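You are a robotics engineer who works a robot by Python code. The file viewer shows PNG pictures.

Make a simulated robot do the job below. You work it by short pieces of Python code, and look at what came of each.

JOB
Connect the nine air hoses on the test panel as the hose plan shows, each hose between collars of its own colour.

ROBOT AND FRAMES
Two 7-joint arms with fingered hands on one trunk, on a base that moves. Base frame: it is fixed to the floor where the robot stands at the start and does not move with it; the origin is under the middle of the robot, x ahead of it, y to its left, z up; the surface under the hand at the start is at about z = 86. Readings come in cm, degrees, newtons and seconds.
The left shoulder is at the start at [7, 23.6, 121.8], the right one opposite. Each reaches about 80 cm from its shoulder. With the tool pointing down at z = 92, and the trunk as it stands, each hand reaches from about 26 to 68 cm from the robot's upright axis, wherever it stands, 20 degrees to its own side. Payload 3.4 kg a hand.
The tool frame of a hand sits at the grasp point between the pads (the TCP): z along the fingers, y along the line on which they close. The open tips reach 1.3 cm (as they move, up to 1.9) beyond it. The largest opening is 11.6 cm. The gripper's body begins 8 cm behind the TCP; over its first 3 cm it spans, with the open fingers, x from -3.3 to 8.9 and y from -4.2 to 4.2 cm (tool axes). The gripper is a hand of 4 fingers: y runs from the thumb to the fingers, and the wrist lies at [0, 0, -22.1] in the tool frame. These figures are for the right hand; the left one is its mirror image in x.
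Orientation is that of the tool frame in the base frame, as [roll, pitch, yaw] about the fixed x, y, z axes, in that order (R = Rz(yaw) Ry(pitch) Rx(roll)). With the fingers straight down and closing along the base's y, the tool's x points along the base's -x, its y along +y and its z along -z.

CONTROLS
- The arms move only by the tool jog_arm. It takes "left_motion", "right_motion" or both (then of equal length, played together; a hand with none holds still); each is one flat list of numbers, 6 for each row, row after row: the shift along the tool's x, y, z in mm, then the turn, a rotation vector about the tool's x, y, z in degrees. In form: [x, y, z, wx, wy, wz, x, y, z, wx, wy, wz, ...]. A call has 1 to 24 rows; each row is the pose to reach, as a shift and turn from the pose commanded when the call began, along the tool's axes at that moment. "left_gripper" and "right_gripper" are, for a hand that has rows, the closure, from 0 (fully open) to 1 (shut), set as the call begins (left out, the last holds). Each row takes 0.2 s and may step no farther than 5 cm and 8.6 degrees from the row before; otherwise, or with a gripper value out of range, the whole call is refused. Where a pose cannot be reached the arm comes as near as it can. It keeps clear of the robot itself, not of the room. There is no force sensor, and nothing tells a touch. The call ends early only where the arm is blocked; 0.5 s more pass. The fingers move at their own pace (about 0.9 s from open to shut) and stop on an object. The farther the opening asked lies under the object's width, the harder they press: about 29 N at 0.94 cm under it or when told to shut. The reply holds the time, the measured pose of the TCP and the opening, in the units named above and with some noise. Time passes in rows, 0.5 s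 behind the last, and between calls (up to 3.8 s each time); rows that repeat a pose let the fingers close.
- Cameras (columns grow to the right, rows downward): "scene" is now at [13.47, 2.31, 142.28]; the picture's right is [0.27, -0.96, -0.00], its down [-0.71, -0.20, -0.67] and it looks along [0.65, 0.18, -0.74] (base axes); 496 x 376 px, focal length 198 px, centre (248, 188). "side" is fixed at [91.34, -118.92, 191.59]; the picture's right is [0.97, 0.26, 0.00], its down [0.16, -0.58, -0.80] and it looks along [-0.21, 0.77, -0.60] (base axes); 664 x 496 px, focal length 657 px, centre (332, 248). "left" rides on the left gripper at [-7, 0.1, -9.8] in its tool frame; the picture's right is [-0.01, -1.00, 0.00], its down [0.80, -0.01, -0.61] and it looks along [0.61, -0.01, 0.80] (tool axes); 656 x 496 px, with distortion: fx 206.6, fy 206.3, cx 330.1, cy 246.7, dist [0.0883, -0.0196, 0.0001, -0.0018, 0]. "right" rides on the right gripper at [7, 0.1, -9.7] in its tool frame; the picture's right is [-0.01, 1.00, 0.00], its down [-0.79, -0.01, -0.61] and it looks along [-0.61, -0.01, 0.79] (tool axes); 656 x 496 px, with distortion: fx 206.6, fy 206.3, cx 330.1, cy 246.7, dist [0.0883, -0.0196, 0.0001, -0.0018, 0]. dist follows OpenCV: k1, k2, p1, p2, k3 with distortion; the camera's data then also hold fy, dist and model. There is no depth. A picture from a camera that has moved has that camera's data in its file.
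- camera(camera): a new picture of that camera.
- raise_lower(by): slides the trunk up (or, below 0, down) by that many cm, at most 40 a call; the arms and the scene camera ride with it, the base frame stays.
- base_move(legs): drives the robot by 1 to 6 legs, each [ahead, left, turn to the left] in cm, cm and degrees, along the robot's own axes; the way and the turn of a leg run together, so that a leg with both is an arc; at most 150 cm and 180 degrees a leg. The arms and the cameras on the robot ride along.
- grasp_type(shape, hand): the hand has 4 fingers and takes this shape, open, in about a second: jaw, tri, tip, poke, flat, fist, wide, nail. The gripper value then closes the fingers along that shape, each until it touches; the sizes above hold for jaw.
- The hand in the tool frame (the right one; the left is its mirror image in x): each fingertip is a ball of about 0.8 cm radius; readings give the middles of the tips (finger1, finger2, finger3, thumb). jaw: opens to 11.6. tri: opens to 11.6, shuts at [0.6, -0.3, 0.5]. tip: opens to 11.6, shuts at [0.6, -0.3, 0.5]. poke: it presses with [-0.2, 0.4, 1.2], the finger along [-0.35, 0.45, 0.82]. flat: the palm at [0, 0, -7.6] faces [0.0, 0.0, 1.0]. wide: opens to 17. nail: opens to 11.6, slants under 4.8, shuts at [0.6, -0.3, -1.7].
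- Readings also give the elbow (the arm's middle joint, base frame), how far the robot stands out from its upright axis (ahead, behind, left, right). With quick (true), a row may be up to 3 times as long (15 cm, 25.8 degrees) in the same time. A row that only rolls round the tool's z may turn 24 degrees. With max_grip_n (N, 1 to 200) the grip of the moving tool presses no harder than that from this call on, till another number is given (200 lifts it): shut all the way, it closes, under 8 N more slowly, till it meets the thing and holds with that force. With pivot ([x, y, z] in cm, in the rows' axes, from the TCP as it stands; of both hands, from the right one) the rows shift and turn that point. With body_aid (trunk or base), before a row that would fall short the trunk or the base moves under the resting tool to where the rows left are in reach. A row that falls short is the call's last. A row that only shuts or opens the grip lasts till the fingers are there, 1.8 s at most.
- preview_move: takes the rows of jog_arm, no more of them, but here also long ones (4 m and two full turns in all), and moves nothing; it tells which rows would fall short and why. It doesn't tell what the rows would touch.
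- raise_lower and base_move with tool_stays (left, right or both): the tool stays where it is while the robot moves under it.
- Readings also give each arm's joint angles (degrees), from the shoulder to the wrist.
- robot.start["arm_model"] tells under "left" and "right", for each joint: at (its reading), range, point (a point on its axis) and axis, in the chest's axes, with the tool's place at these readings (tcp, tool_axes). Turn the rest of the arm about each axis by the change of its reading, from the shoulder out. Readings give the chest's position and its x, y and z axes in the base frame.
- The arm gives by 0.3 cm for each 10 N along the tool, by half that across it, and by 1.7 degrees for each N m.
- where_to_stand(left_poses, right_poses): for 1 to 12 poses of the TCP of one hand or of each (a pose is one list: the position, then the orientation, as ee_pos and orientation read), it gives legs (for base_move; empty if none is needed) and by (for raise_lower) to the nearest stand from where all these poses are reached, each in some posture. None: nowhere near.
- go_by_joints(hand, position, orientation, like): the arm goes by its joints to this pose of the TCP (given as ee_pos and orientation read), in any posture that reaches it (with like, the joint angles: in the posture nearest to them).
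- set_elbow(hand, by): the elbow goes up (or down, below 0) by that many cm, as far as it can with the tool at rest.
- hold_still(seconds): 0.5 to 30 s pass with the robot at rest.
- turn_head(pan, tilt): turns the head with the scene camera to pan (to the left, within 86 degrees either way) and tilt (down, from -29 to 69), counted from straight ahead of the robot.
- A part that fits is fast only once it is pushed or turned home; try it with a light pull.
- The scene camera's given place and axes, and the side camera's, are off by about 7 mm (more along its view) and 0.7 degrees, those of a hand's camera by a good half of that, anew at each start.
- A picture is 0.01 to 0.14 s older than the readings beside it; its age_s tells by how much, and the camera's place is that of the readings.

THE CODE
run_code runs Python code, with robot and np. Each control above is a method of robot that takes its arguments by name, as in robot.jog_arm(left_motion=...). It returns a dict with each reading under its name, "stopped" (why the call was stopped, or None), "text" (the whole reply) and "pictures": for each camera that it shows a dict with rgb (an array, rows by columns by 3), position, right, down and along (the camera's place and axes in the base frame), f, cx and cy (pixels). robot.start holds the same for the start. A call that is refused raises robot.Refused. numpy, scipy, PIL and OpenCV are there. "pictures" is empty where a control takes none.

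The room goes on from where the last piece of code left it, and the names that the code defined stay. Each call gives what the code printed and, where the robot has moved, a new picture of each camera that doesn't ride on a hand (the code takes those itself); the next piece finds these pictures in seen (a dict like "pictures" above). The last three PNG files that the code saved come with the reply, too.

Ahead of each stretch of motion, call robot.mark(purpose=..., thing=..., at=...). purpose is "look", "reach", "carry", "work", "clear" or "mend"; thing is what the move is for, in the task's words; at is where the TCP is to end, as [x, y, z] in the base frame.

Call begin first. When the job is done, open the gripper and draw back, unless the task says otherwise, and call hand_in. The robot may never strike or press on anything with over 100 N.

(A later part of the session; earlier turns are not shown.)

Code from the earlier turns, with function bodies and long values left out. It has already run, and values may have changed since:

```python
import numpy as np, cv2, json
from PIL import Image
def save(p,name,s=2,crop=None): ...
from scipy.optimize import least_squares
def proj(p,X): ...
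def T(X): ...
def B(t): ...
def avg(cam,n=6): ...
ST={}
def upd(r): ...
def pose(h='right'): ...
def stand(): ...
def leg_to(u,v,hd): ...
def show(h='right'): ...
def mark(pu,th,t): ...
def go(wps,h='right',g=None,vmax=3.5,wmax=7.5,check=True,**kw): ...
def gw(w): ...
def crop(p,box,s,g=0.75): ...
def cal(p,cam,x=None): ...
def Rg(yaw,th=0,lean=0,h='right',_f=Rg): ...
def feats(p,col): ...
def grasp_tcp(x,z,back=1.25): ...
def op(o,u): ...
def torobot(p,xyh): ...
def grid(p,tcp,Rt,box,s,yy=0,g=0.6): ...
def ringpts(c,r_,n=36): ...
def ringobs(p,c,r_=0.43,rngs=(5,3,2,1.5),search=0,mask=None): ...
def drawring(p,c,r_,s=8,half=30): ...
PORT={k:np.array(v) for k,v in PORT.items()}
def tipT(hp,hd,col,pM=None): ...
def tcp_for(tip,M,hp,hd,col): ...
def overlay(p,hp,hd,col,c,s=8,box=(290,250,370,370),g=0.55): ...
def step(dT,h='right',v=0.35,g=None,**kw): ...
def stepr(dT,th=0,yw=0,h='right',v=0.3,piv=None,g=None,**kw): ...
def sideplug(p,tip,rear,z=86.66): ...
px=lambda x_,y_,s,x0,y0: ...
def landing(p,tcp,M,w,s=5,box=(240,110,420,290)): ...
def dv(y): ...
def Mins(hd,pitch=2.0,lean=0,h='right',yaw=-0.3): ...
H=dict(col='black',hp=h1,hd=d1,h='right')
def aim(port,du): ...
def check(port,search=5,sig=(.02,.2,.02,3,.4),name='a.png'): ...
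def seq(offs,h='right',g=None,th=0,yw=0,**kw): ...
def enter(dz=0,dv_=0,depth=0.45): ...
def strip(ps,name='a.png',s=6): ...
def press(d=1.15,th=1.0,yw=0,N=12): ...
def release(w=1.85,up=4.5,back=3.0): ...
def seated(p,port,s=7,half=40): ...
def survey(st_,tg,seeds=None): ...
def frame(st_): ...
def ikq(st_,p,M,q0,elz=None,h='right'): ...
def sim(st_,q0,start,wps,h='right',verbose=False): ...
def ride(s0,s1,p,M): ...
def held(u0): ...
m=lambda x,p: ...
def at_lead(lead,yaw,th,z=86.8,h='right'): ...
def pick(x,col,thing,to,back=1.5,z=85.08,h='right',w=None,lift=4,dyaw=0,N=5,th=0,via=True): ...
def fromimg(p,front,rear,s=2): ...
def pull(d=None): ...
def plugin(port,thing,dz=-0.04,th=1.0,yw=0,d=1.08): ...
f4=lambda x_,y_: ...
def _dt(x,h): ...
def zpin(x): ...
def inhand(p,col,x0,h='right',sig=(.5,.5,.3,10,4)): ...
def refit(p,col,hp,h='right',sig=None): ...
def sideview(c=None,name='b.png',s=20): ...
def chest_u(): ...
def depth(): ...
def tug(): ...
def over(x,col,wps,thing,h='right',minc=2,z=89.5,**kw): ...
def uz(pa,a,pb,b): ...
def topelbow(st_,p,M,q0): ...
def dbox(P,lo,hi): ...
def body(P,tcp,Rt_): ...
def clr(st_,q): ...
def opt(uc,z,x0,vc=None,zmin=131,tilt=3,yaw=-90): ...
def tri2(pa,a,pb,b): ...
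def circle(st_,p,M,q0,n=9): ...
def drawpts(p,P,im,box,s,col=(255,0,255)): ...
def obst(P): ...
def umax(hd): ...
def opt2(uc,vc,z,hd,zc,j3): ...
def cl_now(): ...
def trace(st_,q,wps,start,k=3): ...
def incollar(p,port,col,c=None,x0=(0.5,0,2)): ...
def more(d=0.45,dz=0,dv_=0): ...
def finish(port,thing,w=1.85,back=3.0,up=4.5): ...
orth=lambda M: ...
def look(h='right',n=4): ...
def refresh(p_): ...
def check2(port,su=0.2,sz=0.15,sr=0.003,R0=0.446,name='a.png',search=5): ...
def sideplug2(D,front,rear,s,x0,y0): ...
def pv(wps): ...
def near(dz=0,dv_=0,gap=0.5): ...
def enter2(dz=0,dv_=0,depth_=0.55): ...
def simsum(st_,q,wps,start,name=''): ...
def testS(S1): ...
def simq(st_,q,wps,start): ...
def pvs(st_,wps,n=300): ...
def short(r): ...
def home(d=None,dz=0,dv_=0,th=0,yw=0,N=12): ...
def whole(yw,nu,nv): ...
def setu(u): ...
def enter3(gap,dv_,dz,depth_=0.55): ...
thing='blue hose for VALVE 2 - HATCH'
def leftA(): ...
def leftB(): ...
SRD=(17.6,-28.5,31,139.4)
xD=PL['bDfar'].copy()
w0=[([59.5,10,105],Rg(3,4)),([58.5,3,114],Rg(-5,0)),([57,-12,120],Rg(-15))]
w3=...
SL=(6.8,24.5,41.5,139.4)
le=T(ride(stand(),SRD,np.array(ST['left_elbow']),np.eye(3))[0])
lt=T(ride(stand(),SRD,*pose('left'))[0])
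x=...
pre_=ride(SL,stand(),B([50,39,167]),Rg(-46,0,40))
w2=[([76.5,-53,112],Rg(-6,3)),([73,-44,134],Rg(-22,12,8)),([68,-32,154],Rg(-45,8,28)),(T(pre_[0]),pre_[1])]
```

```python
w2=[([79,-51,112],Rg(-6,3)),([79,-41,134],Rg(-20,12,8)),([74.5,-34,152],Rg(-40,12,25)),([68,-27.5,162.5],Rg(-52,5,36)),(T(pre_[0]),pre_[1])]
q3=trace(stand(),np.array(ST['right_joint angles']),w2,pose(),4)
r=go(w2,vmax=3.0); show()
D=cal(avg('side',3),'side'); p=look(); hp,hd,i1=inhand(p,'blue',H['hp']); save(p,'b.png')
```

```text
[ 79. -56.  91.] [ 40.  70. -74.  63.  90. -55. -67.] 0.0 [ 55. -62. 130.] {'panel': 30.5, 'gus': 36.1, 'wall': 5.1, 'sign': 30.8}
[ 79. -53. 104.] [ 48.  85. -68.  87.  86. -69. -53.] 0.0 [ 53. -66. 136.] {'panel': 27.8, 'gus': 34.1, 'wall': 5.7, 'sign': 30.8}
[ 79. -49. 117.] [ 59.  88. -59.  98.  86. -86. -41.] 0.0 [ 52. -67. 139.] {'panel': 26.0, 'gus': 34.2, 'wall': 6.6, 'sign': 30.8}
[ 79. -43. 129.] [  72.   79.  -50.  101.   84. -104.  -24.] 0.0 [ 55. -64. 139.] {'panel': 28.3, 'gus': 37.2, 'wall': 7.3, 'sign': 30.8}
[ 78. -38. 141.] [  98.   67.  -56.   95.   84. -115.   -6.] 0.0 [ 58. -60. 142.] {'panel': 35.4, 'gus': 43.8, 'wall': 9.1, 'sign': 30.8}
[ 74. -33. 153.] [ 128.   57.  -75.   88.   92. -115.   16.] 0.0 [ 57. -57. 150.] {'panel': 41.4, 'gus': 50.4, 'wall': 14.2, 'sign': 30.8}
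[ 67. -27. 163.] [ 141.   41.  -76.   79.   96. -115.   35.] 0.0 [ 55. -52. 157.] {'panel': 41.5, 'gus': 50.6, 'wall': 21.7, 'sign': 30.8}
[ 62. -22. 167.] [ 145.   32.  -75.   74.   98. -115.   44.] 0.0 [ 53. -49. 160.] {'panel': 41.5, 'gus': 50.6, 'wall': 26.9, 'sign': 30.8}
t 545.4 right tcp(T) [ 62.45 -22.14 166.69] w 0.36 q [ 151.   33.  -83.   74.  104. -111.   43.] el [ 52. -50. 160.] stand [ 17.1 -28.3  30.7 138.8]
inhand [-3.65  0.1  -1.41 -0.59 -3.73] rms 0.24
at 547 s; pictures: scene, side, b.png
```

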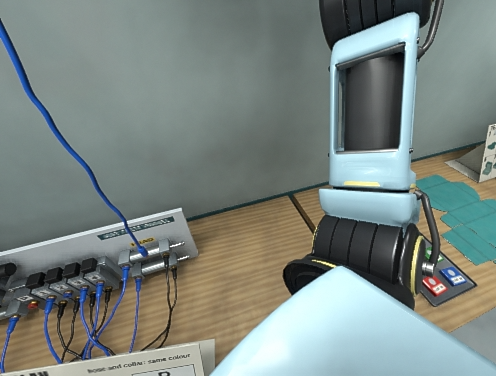

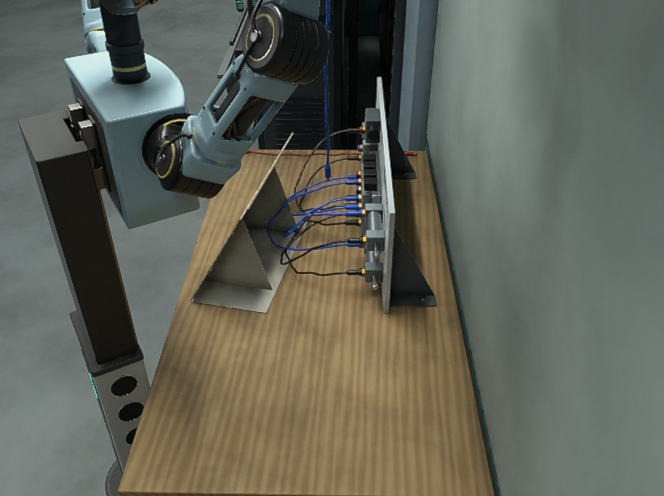

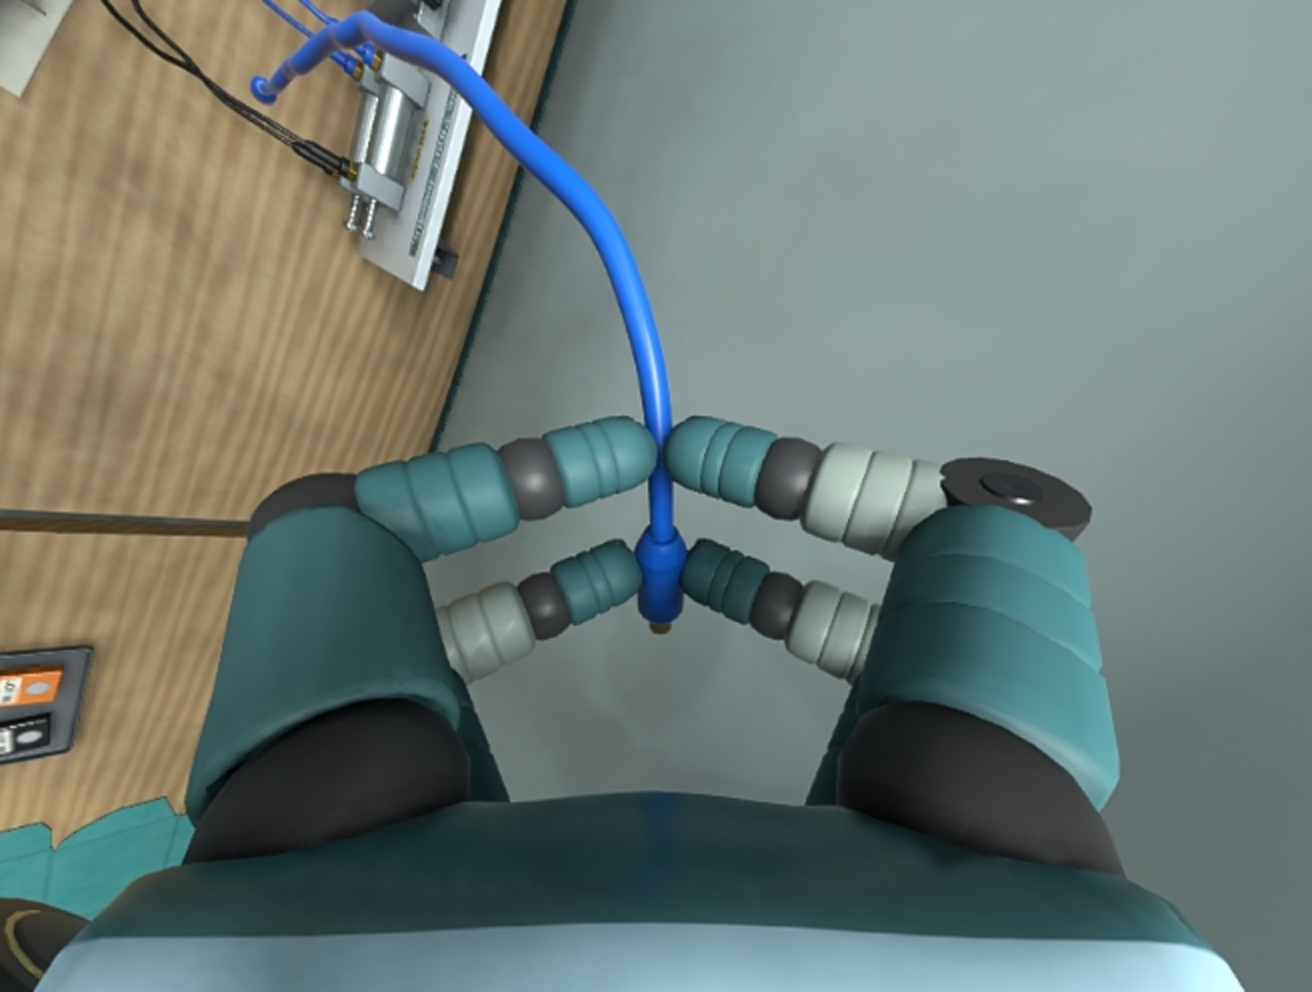

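```python
def tri(cs,pxs,x0):
    s=least_squares(lambda X:np.concatenate([proj(c,B(X))-np.array(q_) for c,q_ in zip(cs,pxs)]),x0); return s.x,s.fun
Sc=cal(seen['scene'],'scene'); Sd=cal(seen['side'],'side')
X,res=tri([Sd,Sc],[(328,181),(145,256)],[56,-15,114.]); print(X,res)
if X[2]>112.5:
    r=upd(robot.base_move(legs=[leg_to(*SL[:3])])); print(r['stopped']); show()
    p=look(n=1); save(p,'b.png')
```

```text
[ 56.73 -12.78 117.17] [ 0.07 -0.06  0.05  0.08]
None
t 550.9 right tcp(T) [ 50.86  39.09 166.91] w 0.39 q [ 151.   33.  -83.   73.  104. -111.   43.] el [ 45.  10. 161.] stand [  7.5  24.9  40.7 138.9]
at 552 s; pictures: scene, side, b.png
```

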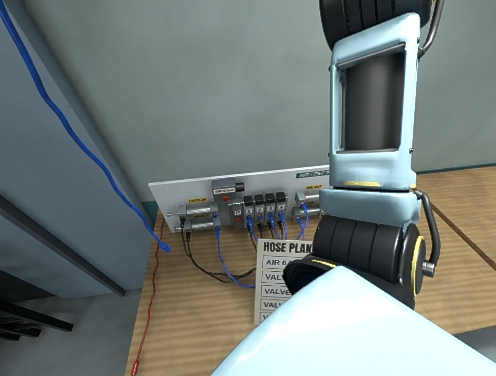

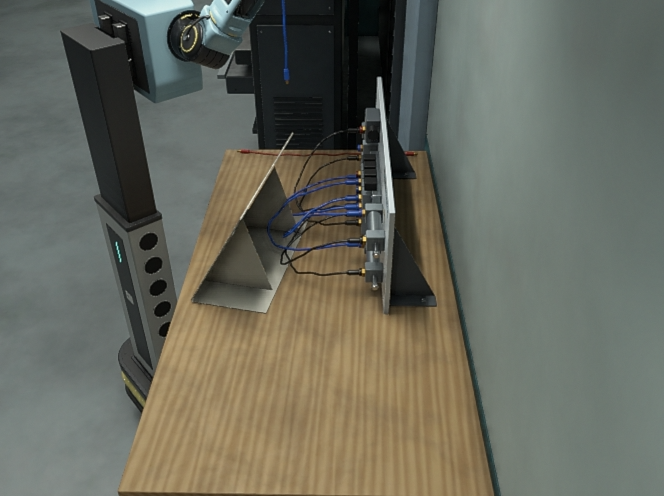

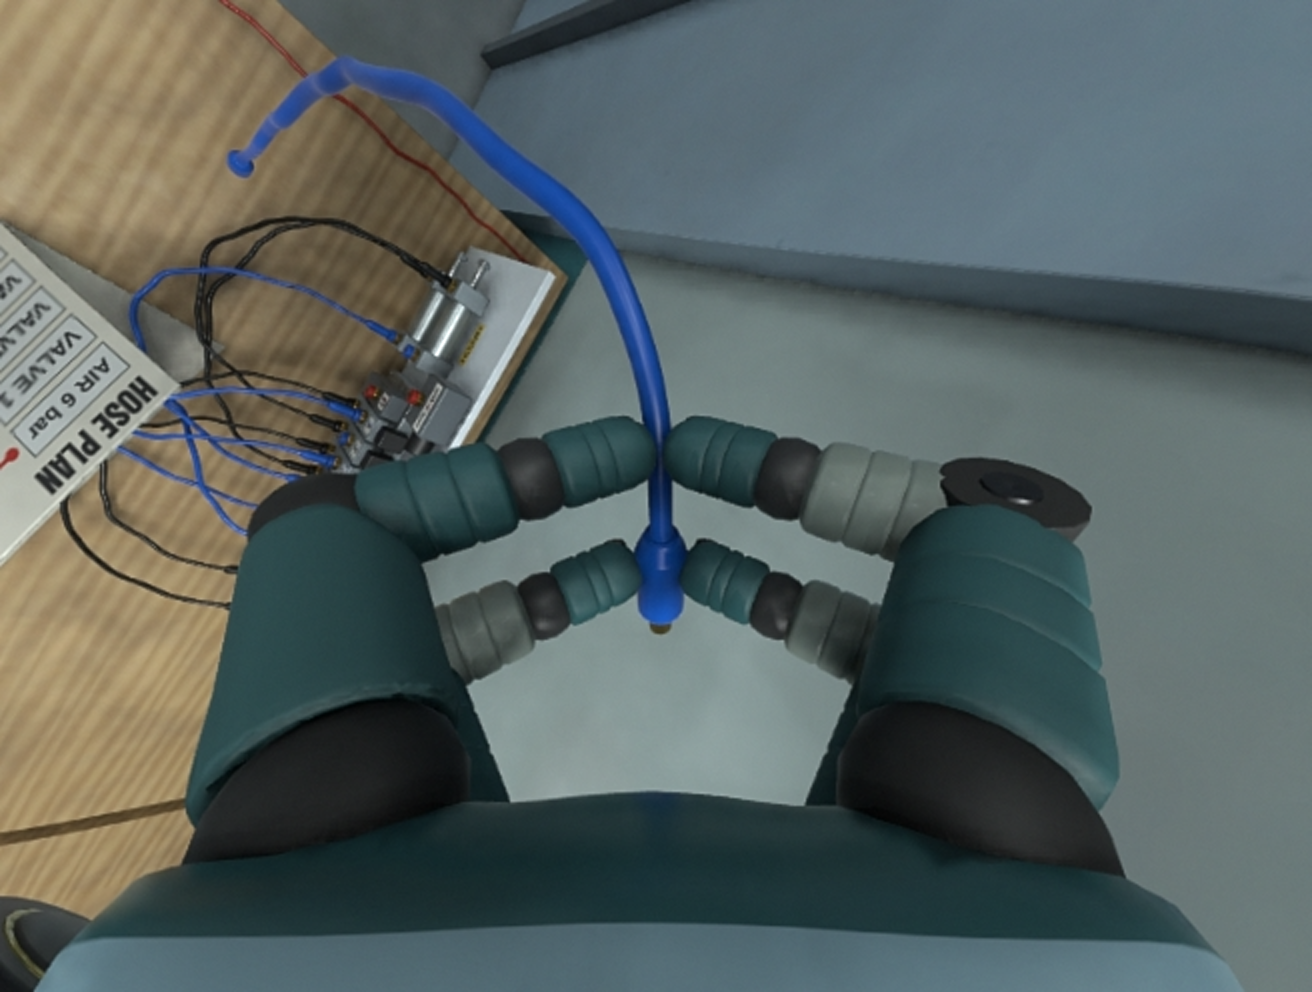

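```python
def bluetip(c,box):
    im=c['rgb'].astype(int); m=(im[...,2]-im[...,0]>45)&(im[...,2]-im[...,1]>25); x0,y0,x1,y1=box; ys,xs=np.nonzero(m[y0:y1,x0:x1]); k=ys>=ys.max()-2; return xs[k].mean()+x0,ys.max()+y0
for i in range(4):
    a_=cal(robot.camera(camera='side')['pictures']['side'],'side'); r=robot.camera(camera='scene'); b_=cal(r['pictures']['scene'],'scene')
    pa=bluetip(a_,(260,20,320,120)); pb=bluetip(b_,(120,200,183,275)); print(r['time_s'],pa,pb,tri([a_,b_],[pa,pb],[44,46,117.])[0])
w3=[([46,36,154],Rg(-46,0,27)),([41.5,32.7,141],Rg(-46,0,13)),([44,30.3,135],Rg(-46,0,8)),([50,25,127],Rg(-47,0,3)),([56.5,18.5,117],Rg(-50))]
q3=trace(stand(),np.array(ST['right_joint angles']),w3,pose(),3); pv(w3)
```

```text
Traceback (most recent call last):
  File "code234", line 6, in <module>
    pa=bluetip(a_,(260,20,320,120)); pb=bluetip(b_,(120,200,183,275)); print(r['time_s'],pa,pb,tri([a_,b_],[pa,pb],[44,46,117.])[0])
                                                                             ~^^^^^^^^^^
KeyError: 'time_s'
at 555 s; pictures: none, as the robot has not moved
```

```python
for i in range(4):
    a_=cal(robot.camera(camera='side')['pictures']['side'],'side'); b_=cal(robot.camera(camera='scene')['pictures']['scene'],'scene')
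    pa=bluetip(a_,(260,20,320,120)); pb=bluetip(b_,(120,200,183,275)); print(pa,pb,tri([a_,b_],[pa,pb],[44,46,117.])[0])
w3=[([46,36,154],Rg(-46,0,27)),([41.5,32.7,141],Rg(-46,0,13)),([44,30.3,135],Rg(-46,0,8)),([50,25,127],Rg(-47,0,3)),([56.5,18.5,117],Rg(-50))]
q3=trace(stand(),np.array(ST['right_joint angles']),w3,pose(),3); pv(w3)
```

```text
(np.float64(285.1666666666667), np.int64(75)) (np.float64(152.05555555555554), np.int64(255)) [ 43.22  45.15 118.06]
(np.float64(285.1666666666667), np.int64(75)) (np.float64(152.05555555555554), np.int64(255)) [ 43.22  45.15 118.06]
(np.float64(285.1666666666667), np.int64(75)) (np.float64(152.05555555555554), np.int64(255)) [ 43.22  45.15 118.06]
(np.float64(285.1666666666667), np.int64(75)) (np.float64(152.05555555555554), np.int64(255)) [ 43.22  45.15 118.06]
[ 50.  38. 165.] [ 150.   34.  -83.   77.  106. -111.   45.] 0.0 [ 46.   9. 160.] {'panel': 38.7, 'gus': 53.3, 'wall': 36.5, 'sign': 25.7}
[ 47.  36. 156.] [ 146.   44.  -83.   98.  115. -110.   58.] 0.0 [ 48.   6. 157.] {'panel': 37.7, 'gus': 51.2, 'wall': 34.0, 'sign': 25.7}
[ 43.  34. 147.] [ 142.   51.  -85.  117.  124. -106.   69.] 0.0 [ 50.   5. 154.] {'panel': 36.3, 'gus': 48.0, 'wall': 32.3, 'sign': 25.7}
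[ 43.  31. 138.] [ 135.   60.  -89.  131.  124. -100.   71.] 0.0 [ 51.   2. 150.] {'panel': 32.9, 'gus': 42.9, 'wall': 30.8, 'sign': 25.4}
[ 48.  27. 130.] [ 126.   77.  -98.  137.  112. -100.   59.] 0.0 [ 51.  -3. 144.] {'panel': 27.2, 'gus': 36.2, 'wall': 31.4, 'sign': 23.5}
[ 53.  22. 123.] [ 118.   91. -106.  136.   98.  -98.   44.] 0.0 [ 48.  -8. 139.] {'panel': 18.4, 'gus': 33.0, 'wall': 31.1, 'sign': 17.2}
[ 56.  18. 117.] [ 113.   98. -111.  131.   89.  -93.   34.] 0.0 [ 45. -10. 137.] {'panel': 11.8, 'gus': 31.1, 'wall': 27.4, 'sign': 13.3}
every row is in reach
right fingertips at the last pose, as now bent (base frame): [[49.1, 33.8, 118.7], [52.5, 31.9, 118.8], [51.0, 29.9, 118.8], [48.1, 32.4, 118.7]]
at 555 s; pictures: scene, side
```

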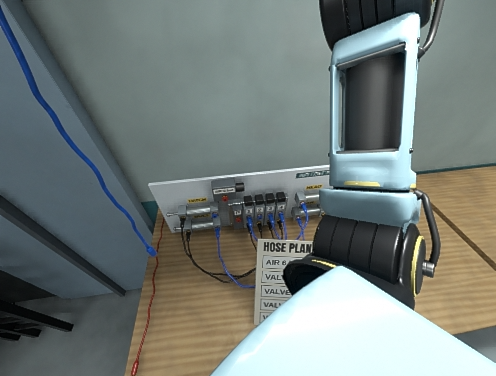

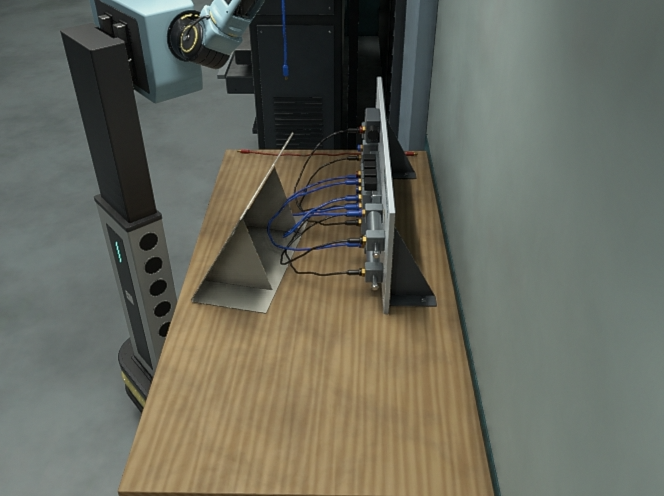

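```python
port='V2b'; mark('carry',thing,PORT[port]+[-6,0,-1.8])
w3=[([46,36,154],Rg(-46,0,27)),([42,32.7,141],Rg(-46,0,13)),([44,30.6,134.5],Rg(-46,0,8)),([50,25.2,126.5],Rg(-47,0,3)),([56.5,18.5,117],Rg(-50))]
r=go(w3,vmax=2.8); show()
D=cal(avg('side',6),'side'); Image.fromarray(crop(D,(210,90,400,260),5,0.8)).save('a.png')
p=look(); hp,hd,i1=inhand(p,'blue',H['hp']); save(p,'b.png')
```

```text
t 560.4 right tcp(T) [ 56.6   18.58 116.95] w 0.36 q [ 110.   99. -108.  132.   89.  -93.   34.] el [ 45. -10. 137.] stand [  7.5  24.9  40.7 138.8]
inhand [-3.6   0.12 -1.34 -0.02 -6.16] rms 0.32
at 561 s; pictures: scene, side, a.png, b.png
```

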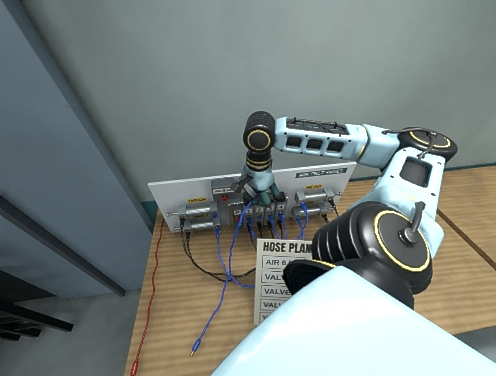

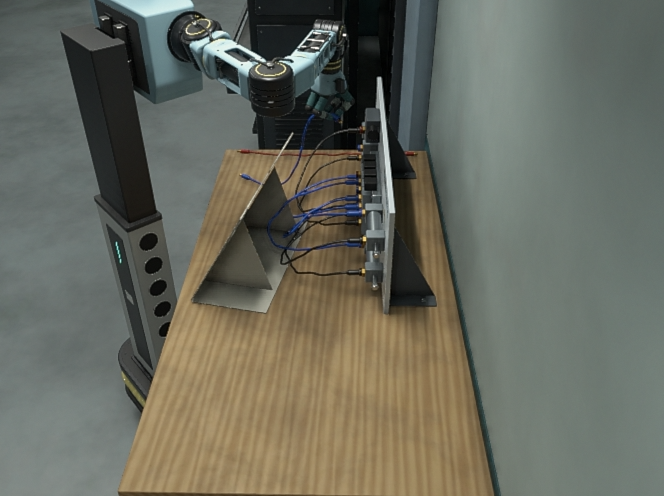

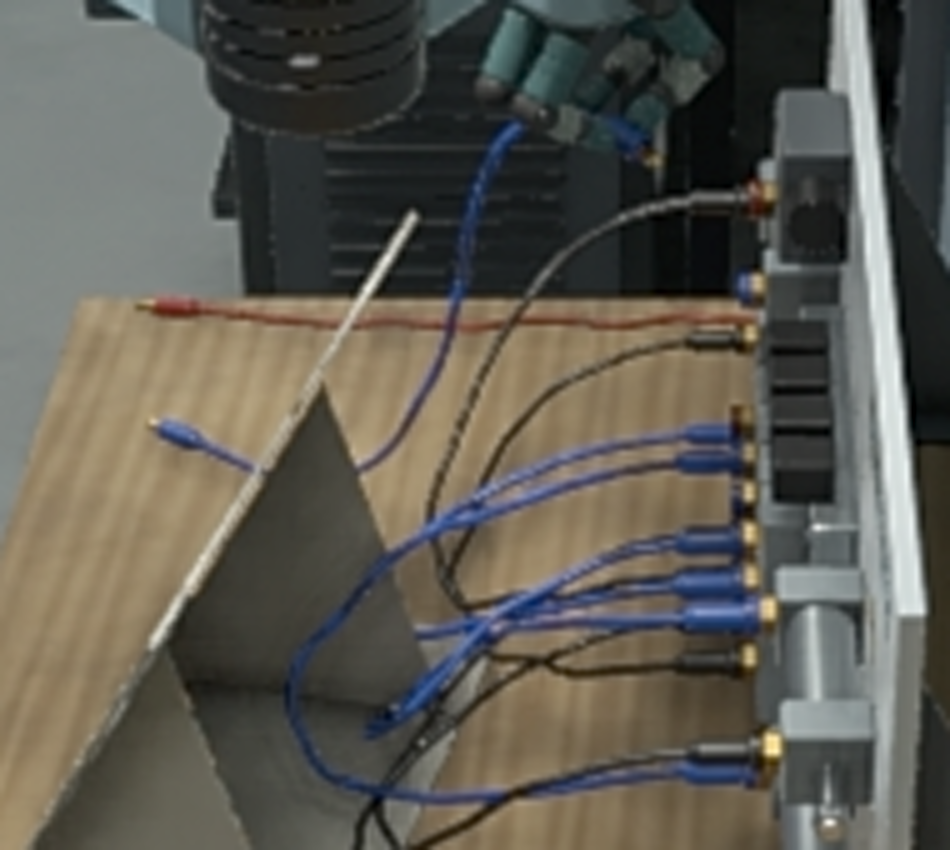

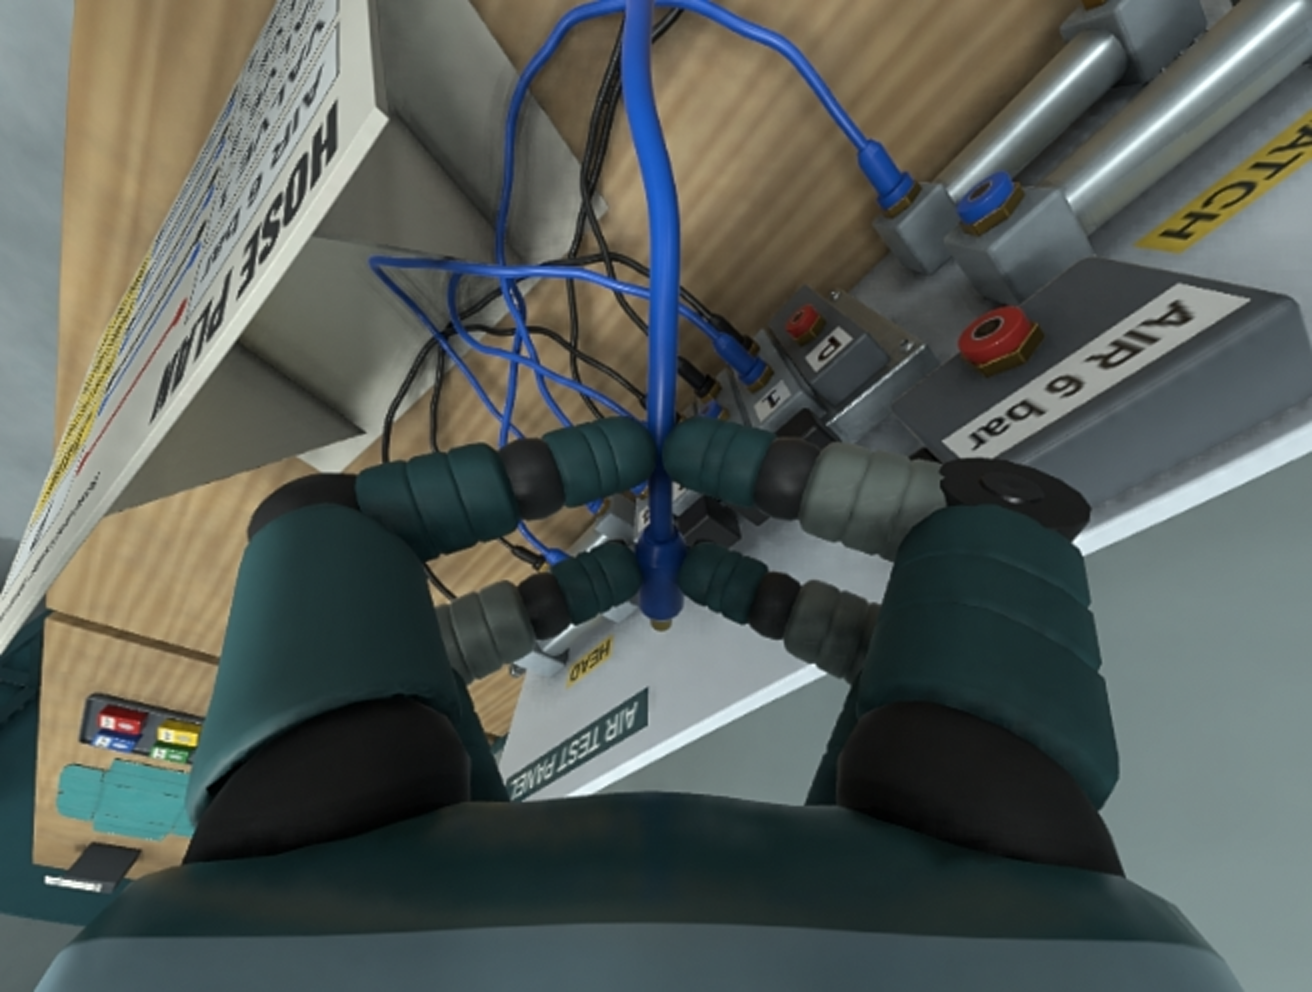

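```python
print(sideplug2(D,(160,428),(203,444),5,210,90))
H['hp'],H['hd']=hp,hd; H['M']=Mins(H['hd'],1.0)
w4=[([58,15,108],Rg(-45,1)),([58.3,14.6,102.5],Rg(-33,3)),([58.2,15,99],Rg(-15,5)),(aim(port,-1.5)+[0,0,1.0],Rg(-3,6.8)),(aim(port,-1.4),H['M'])]
print(aim(port,-1.4)); q3=trace(stand(),np.array(ST['right_joint angles']),w4,pose(),1); pv(w4)
```

```text
[ 28.41  41.37 146.7 ]
hand yaw,tilt [-0.28  7.16]
[57.8  15.08 96.  ]
[ 57.  18. 115.] [ 108.   99. -109.  130.   87.  -91.   31.] 0.0 [ 45. -10. 137.] {'panel': 10.1, 'gus': 30.7, 'wall': 27.0, 'sign': 12.2}
[ 57.  16. 113.] [ 105.  101. -112.  129.   83.  -87.   27.] 0.0 [ 44. -11. 137.] {'panel': 7.6, 'gus': 30.4, 'wall': 26.5, 'sign': 9.9}
[ 58.  15. 110.] [ 103.  102. -116.  128.   79.  -82.   24.] 0.0 [ 44. -11. 137.] {'panel': 4.8, 'gus': 30.0, 'wall': 26.2, 'sign': 7.4}
[ 58.  15. 107.] [ 100.  101. -119.  126.   76.  -76.   21.] 0.0 [ 44. -11. 137.] {'panel': 2.4, 'gus': 29.4, 'wall': 26.0, 'sign': 5.1}
[ 58.  15. 103.] [  97.   98. -123.  123.   71.  -70.   16.] 0.0 [ 45. -10. 137.] {'panel': 1.6, 'gus': 28.8, 'wall': 26.1, 'sign': 3.5}
[ 58.  15. 101.] [  95.   96. -125.  122.   69.  -66.   11.] 0.0 [ 46. -10. 137.] {'panel': 1.9, 'gus': 28.6, 'wall': 26.4, 'sign': 3.2}
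[ 58.  15. 100.] [  94.   94. -127.  121.   66.  -63.    7.] 0.0 [ 46.  -9. 137.] {'panel': 2.2, 'gus': 28.7, 'wall': 26.7, 'sign': 3.4}
[58. 15. 99.] [  93.   92. -128.  121.   64.  -60.    2.] 0.0 [ 47.  -9. 137.] {'panel': 2.6, 'gus': 28.7, 'wall': 27.1, 'sign': 3.8}
[58. 15. 98.] [  91.   92. -129.  121.   61.  -58.   -2.] 0.0 [ 47.  -8. 137.] {'panel': 3.3, 'gus': 28.8, 'wall': 27.8, 'sign': 4.0}
[58. 15. 97.] [  90.   91. -131.  120.   58.  -55.   -5.] 0.0 [ 47.  -8. 137.] {'panel': 3.9, 'gus': 29.0, 'wall': 28.4, 'sign': 4.1}
[58. 15. 96.] [  89.   89. -132.  119.   57.  -53.   -6.] 0.0 [ 48.  -8. 137.] {'panel': 3.9, 'gus': 29.0, 'wall': 28.4, 'sign': 3.8}
every row is in reach
right fingertips at the last pose, as now bent (base frame): [[49.9, 29.3, 97.6], [53.5, 30.5, 98.1], [54.1, 28.2, 98.1], [50.3, 27.6, 97.5]]
at 561 s; pictures: scene, side
```

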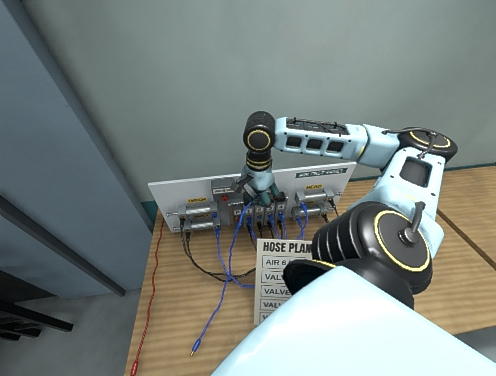

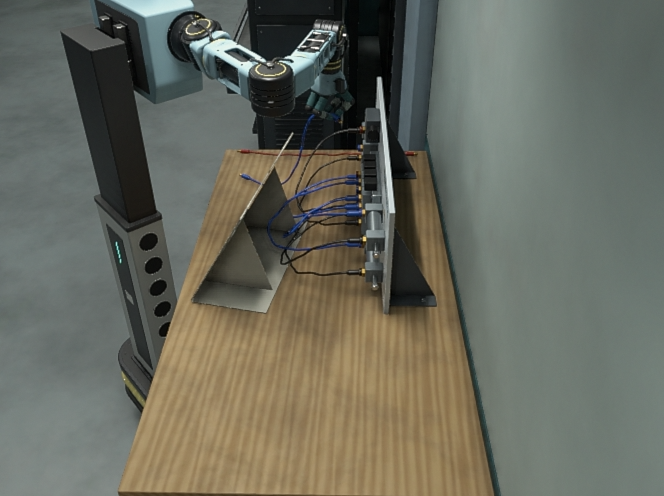

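```python
mark('carry',thing,aim(port,-1.4)); r=go(w4,vmax=2.4,wmax=6); show(); print(cl_now()); check2(port); sideview()
```

```text
t 564.6 right tcp(T) [57.76 15.32 95.92] w 0.33 q [  88.   90. -130.  119.   57.  -53.   -6.] el [ 48.  -7. 137.] stand [  7.5  24.9  40.7 138.8]
{'panel': 4.1, 'gus': 28.9, 'wall': 28.6, 'sign': 3.6}
inhand [-3.48  0.15 -1.34  0.75 -6.57] rms 0.37
ring at fixed u [63.82 15.33 97.79] r 0.453 w 1.0 -> ring [63.65 15.33 97.87] tip-ring [-1.3   0.23 -0.17] dir [1.   0.01 0.  ]
at 565 s; pictures: scene, side, a.png, b.png
```

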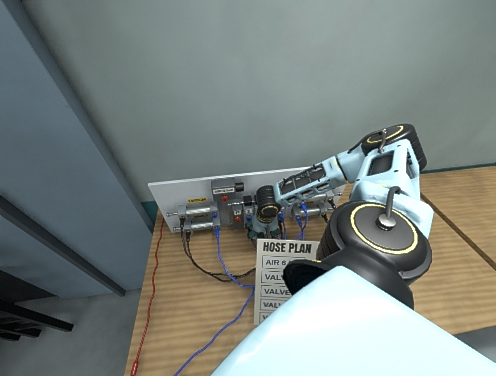

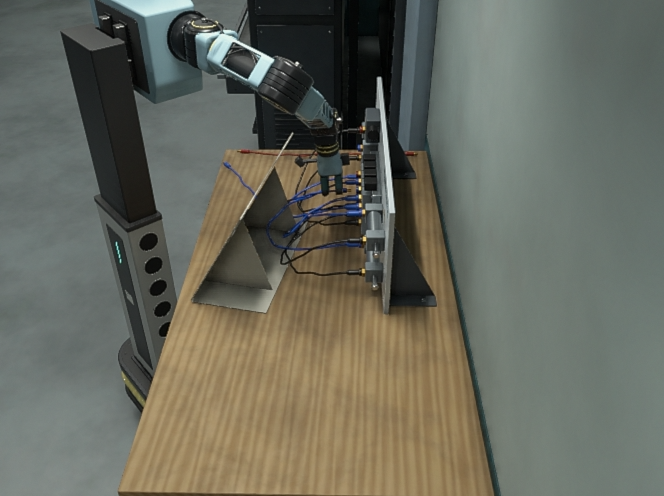

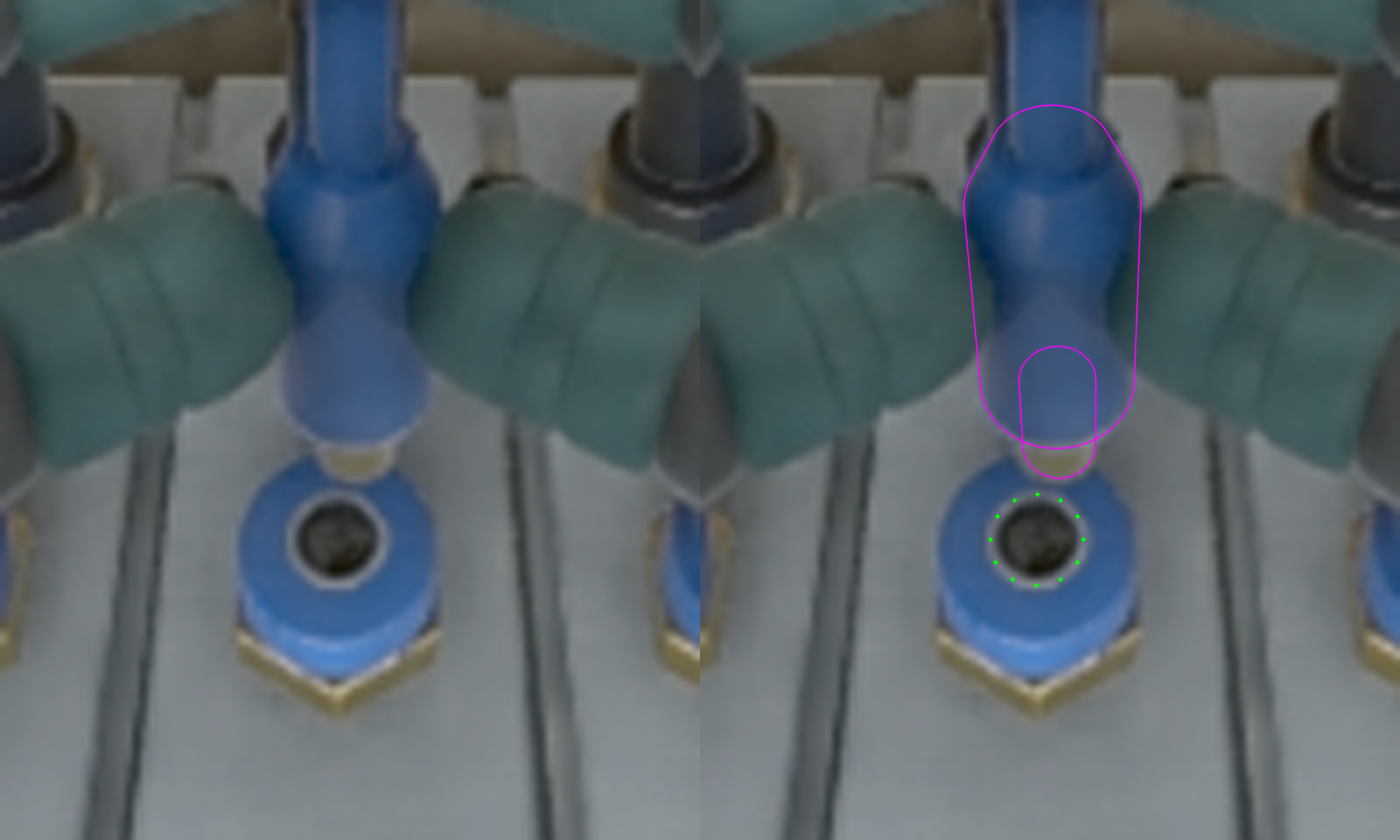

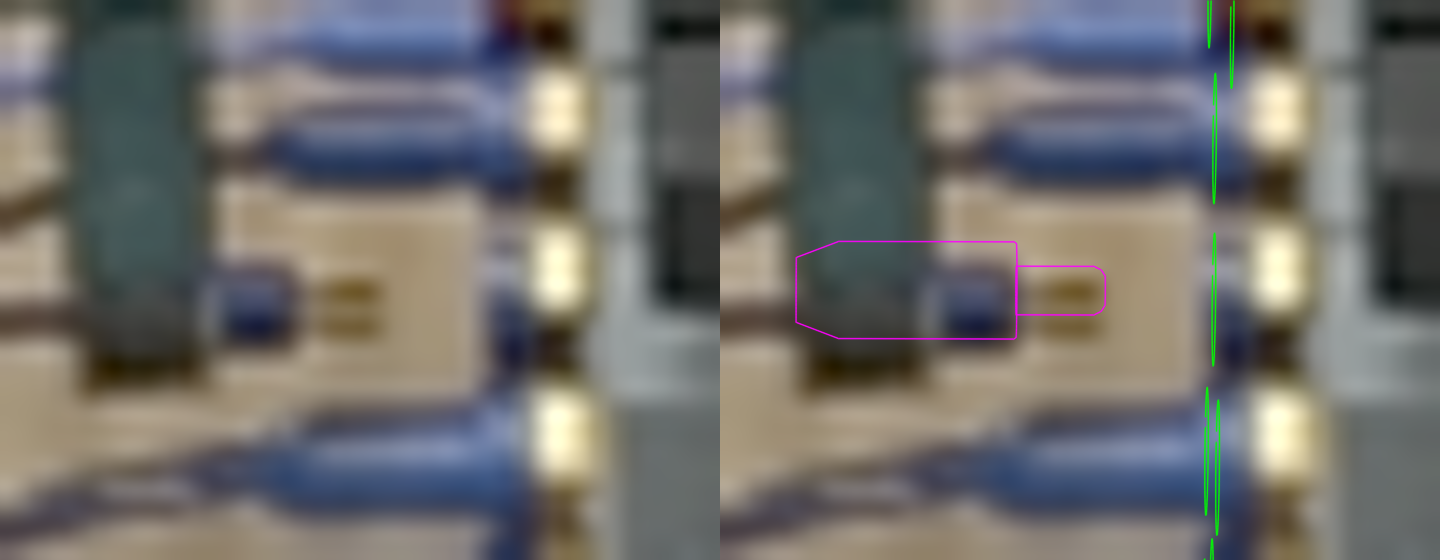

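```python
def near(dz=0,dv_=0,gap=0.5,th=0,yw=0):
    h=H['h']; e=H['c']-tipT(H['hp'],H['hd'],H['col'],pose(h))+[-gap,dv_,dz]-np.array([0,np.radians(yw),np.radians(th)])*1.21
    seq([e*[0.35,0.7,0.7],e*[0.8,1,1],e],h,th=th,yw=yw); p=look(h,6); o=T(p['position'])
    tp=proj(p,p['tcp']+p['Rt']@(H['hp'][:3]+H['hd']*1.21))
    c,r_,uv,w=ringobs(p,H['c'],0.446,rngs=(1.5,1.5),search=2,mask=lambda q:(q[:,1]>tp[1]+5)|(abs(q[:,0]-tp[0])>6.5))
    print('ring',c,'r',round(r_,3),'w',round(w,2),'tip-ring',tipT(H['hp'],H['hd'],H['col'],pose(h))-c,'dir',T(pose(h)[1]@H['hd'])); H['c']=c; H['view']=p
    Image.fromarray(overlay(p,H['hp'],H['hd'],H['col'],c,s=9,box=(295,275,365,350))).save('a.png')
setu(63.77); mark('work',thing,aim(port,1.2)); near(dz=0.03,gap=0.42,th=1.5,yw=-0.5); sideview()
```

```text
ring [63.77 15.33 97.81]
lag [ 0.32  0.11 -0.19] sum [ 0.03  0.13 -0.49] rot [-0.16 -0.42  0.26] tcp [58.56 15.12 96.17]
ring [63.77 15.19 97.83] r 0.445 w 0.5 tip-ring [-0.56 -0.1   0.22] dir [ 1.   -0.    0.03]
at 566 s; pictures: scene, side, a.png, b.png
```

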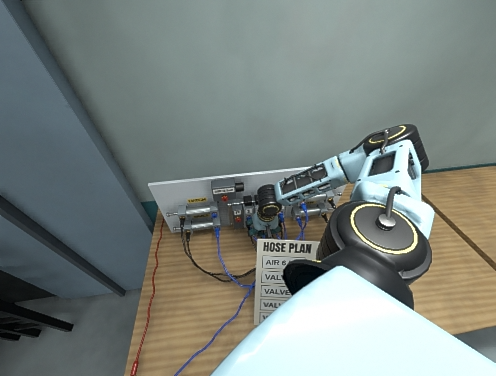

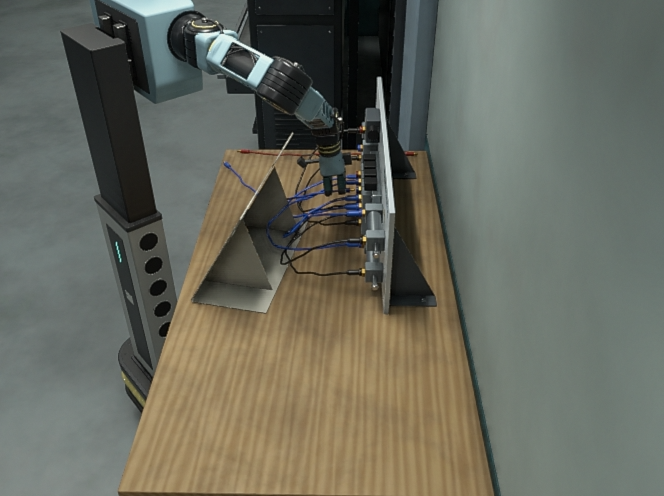

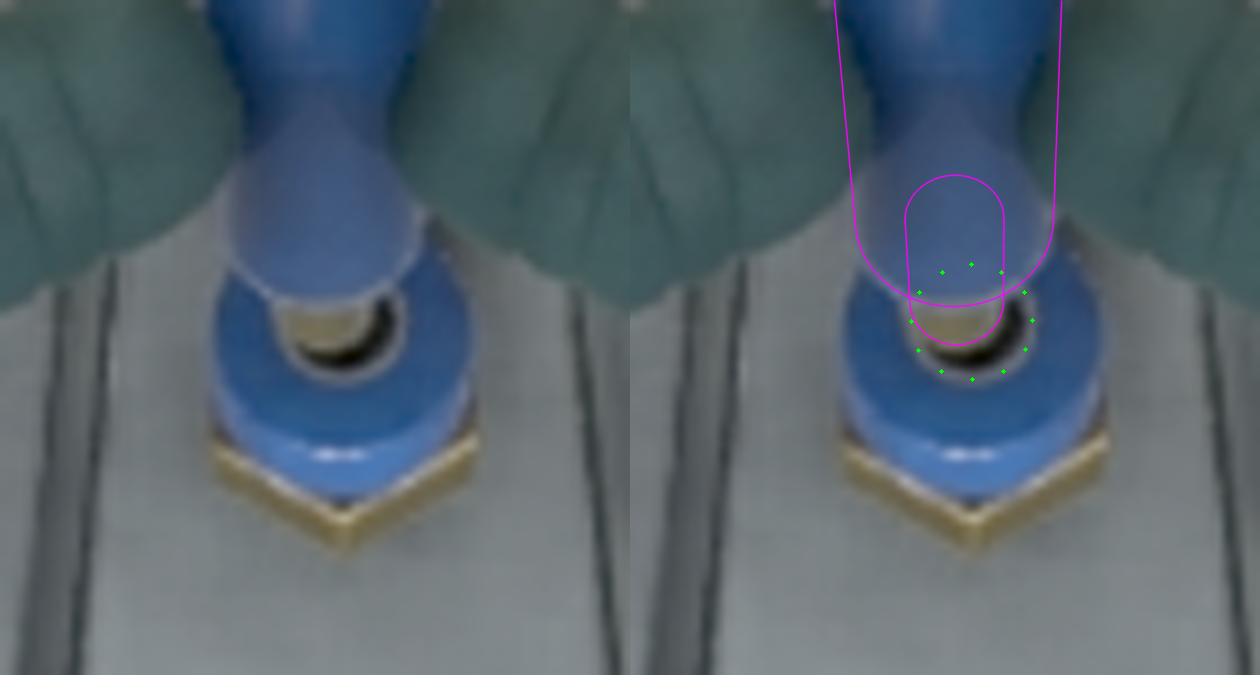

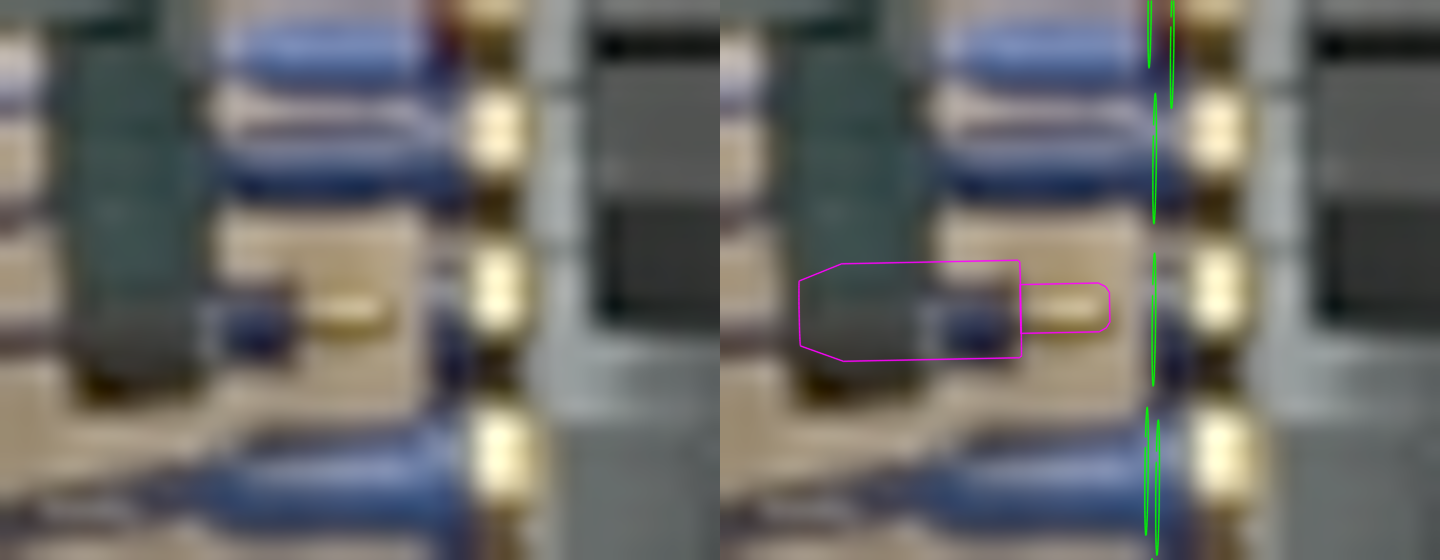

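```python
v0=H['view']; near(dz=-0.01,gap=0.36); sideview(); print(ST['right_fingertips'], ST['chest position'])
```

```text
lag [ 0.13 -0.18  0.01] sum [ 0.16 -0.05 -0.48] rot [ 0.12 -0.03  0.05] tcp [58.82 15.29 95.92]
ring [63.77 15.28 97.75] r 0.459 w 0.53 tip-ring [-0.54 -0.02  0.06] dir [ 1.   -0.    0.03]
[[1.93, 0.94, -1.81], [-1.91, 1.15, -1.81], [-2.02, -1.19, -1.81], [1.95, -0.76, -1.78]] [1.2, 26.26, 138.8]
at 566 s; pictures: scene, side, a.png, b.png
```

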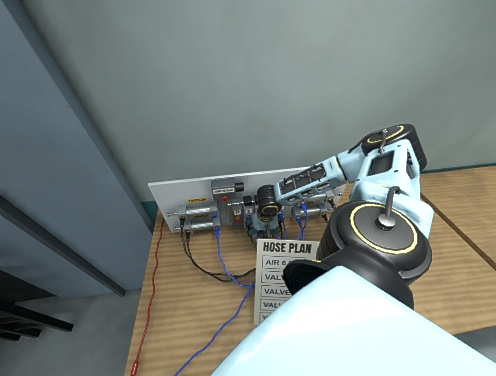

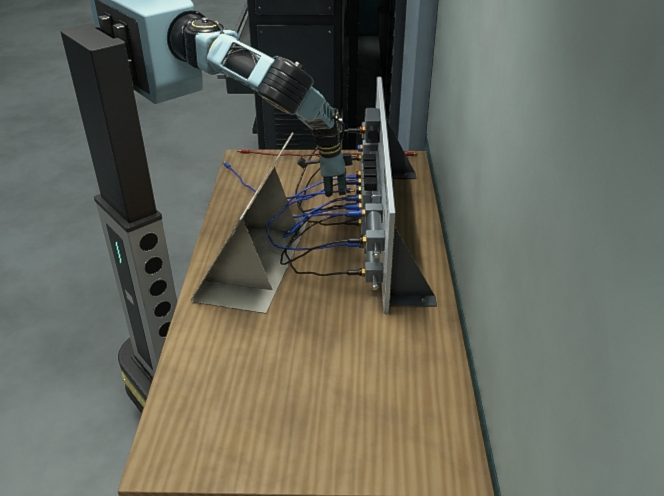

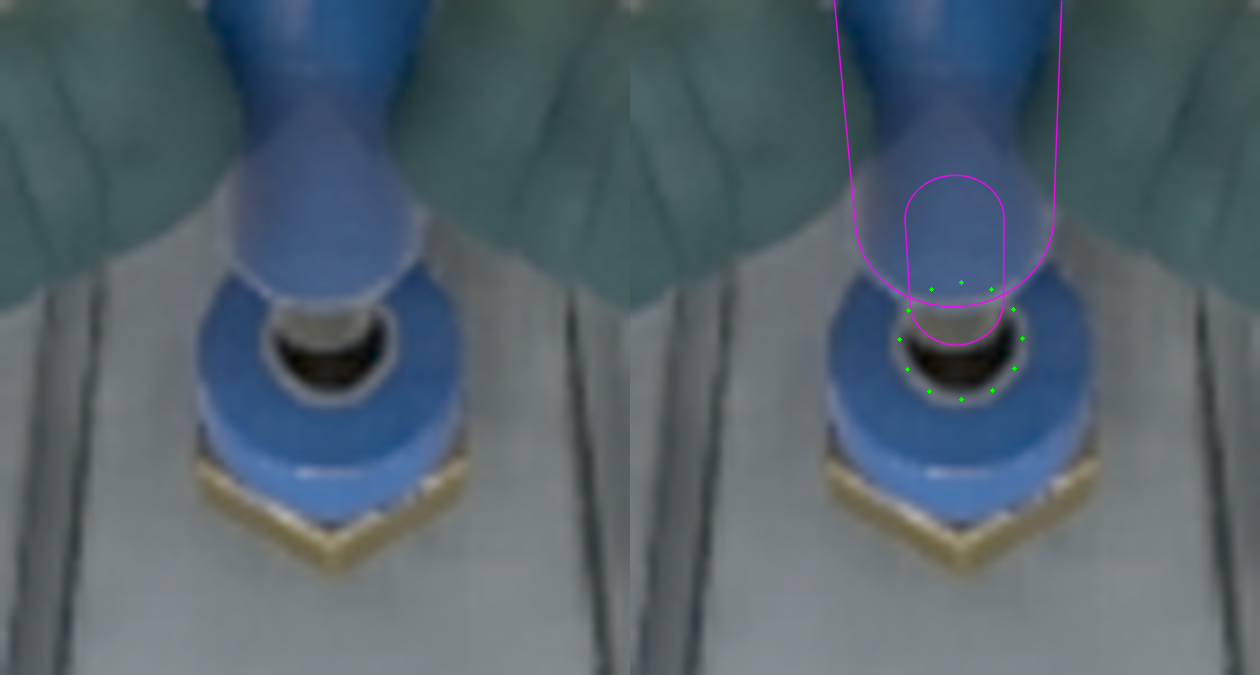

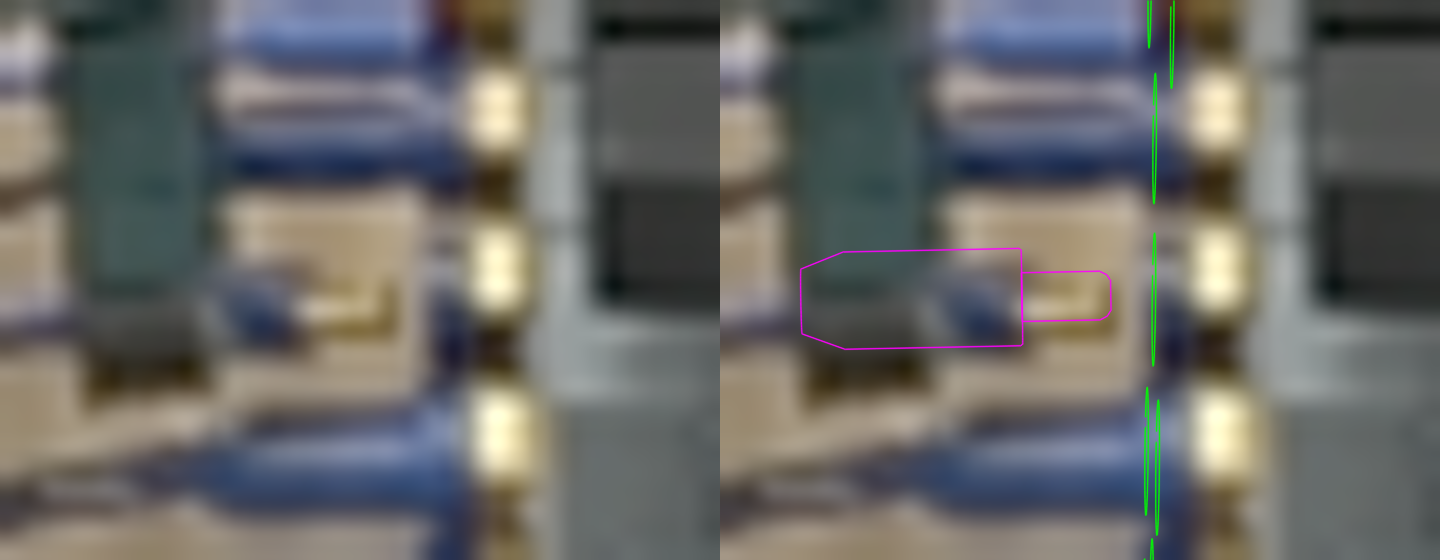

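```python
enter3(0.46,0.02,0.0,0.55)
```

```text
lag [0.2  0.16 0.07] sum [0.2  0.16 0.07] rot [ 0.27 -0.17  0.2 ] tcp [59.58 15.04 95.84]
depth 0.4335215110571866 trunk -0.19646211629255905
at 568 s; pictures: scene, side, a.png
```

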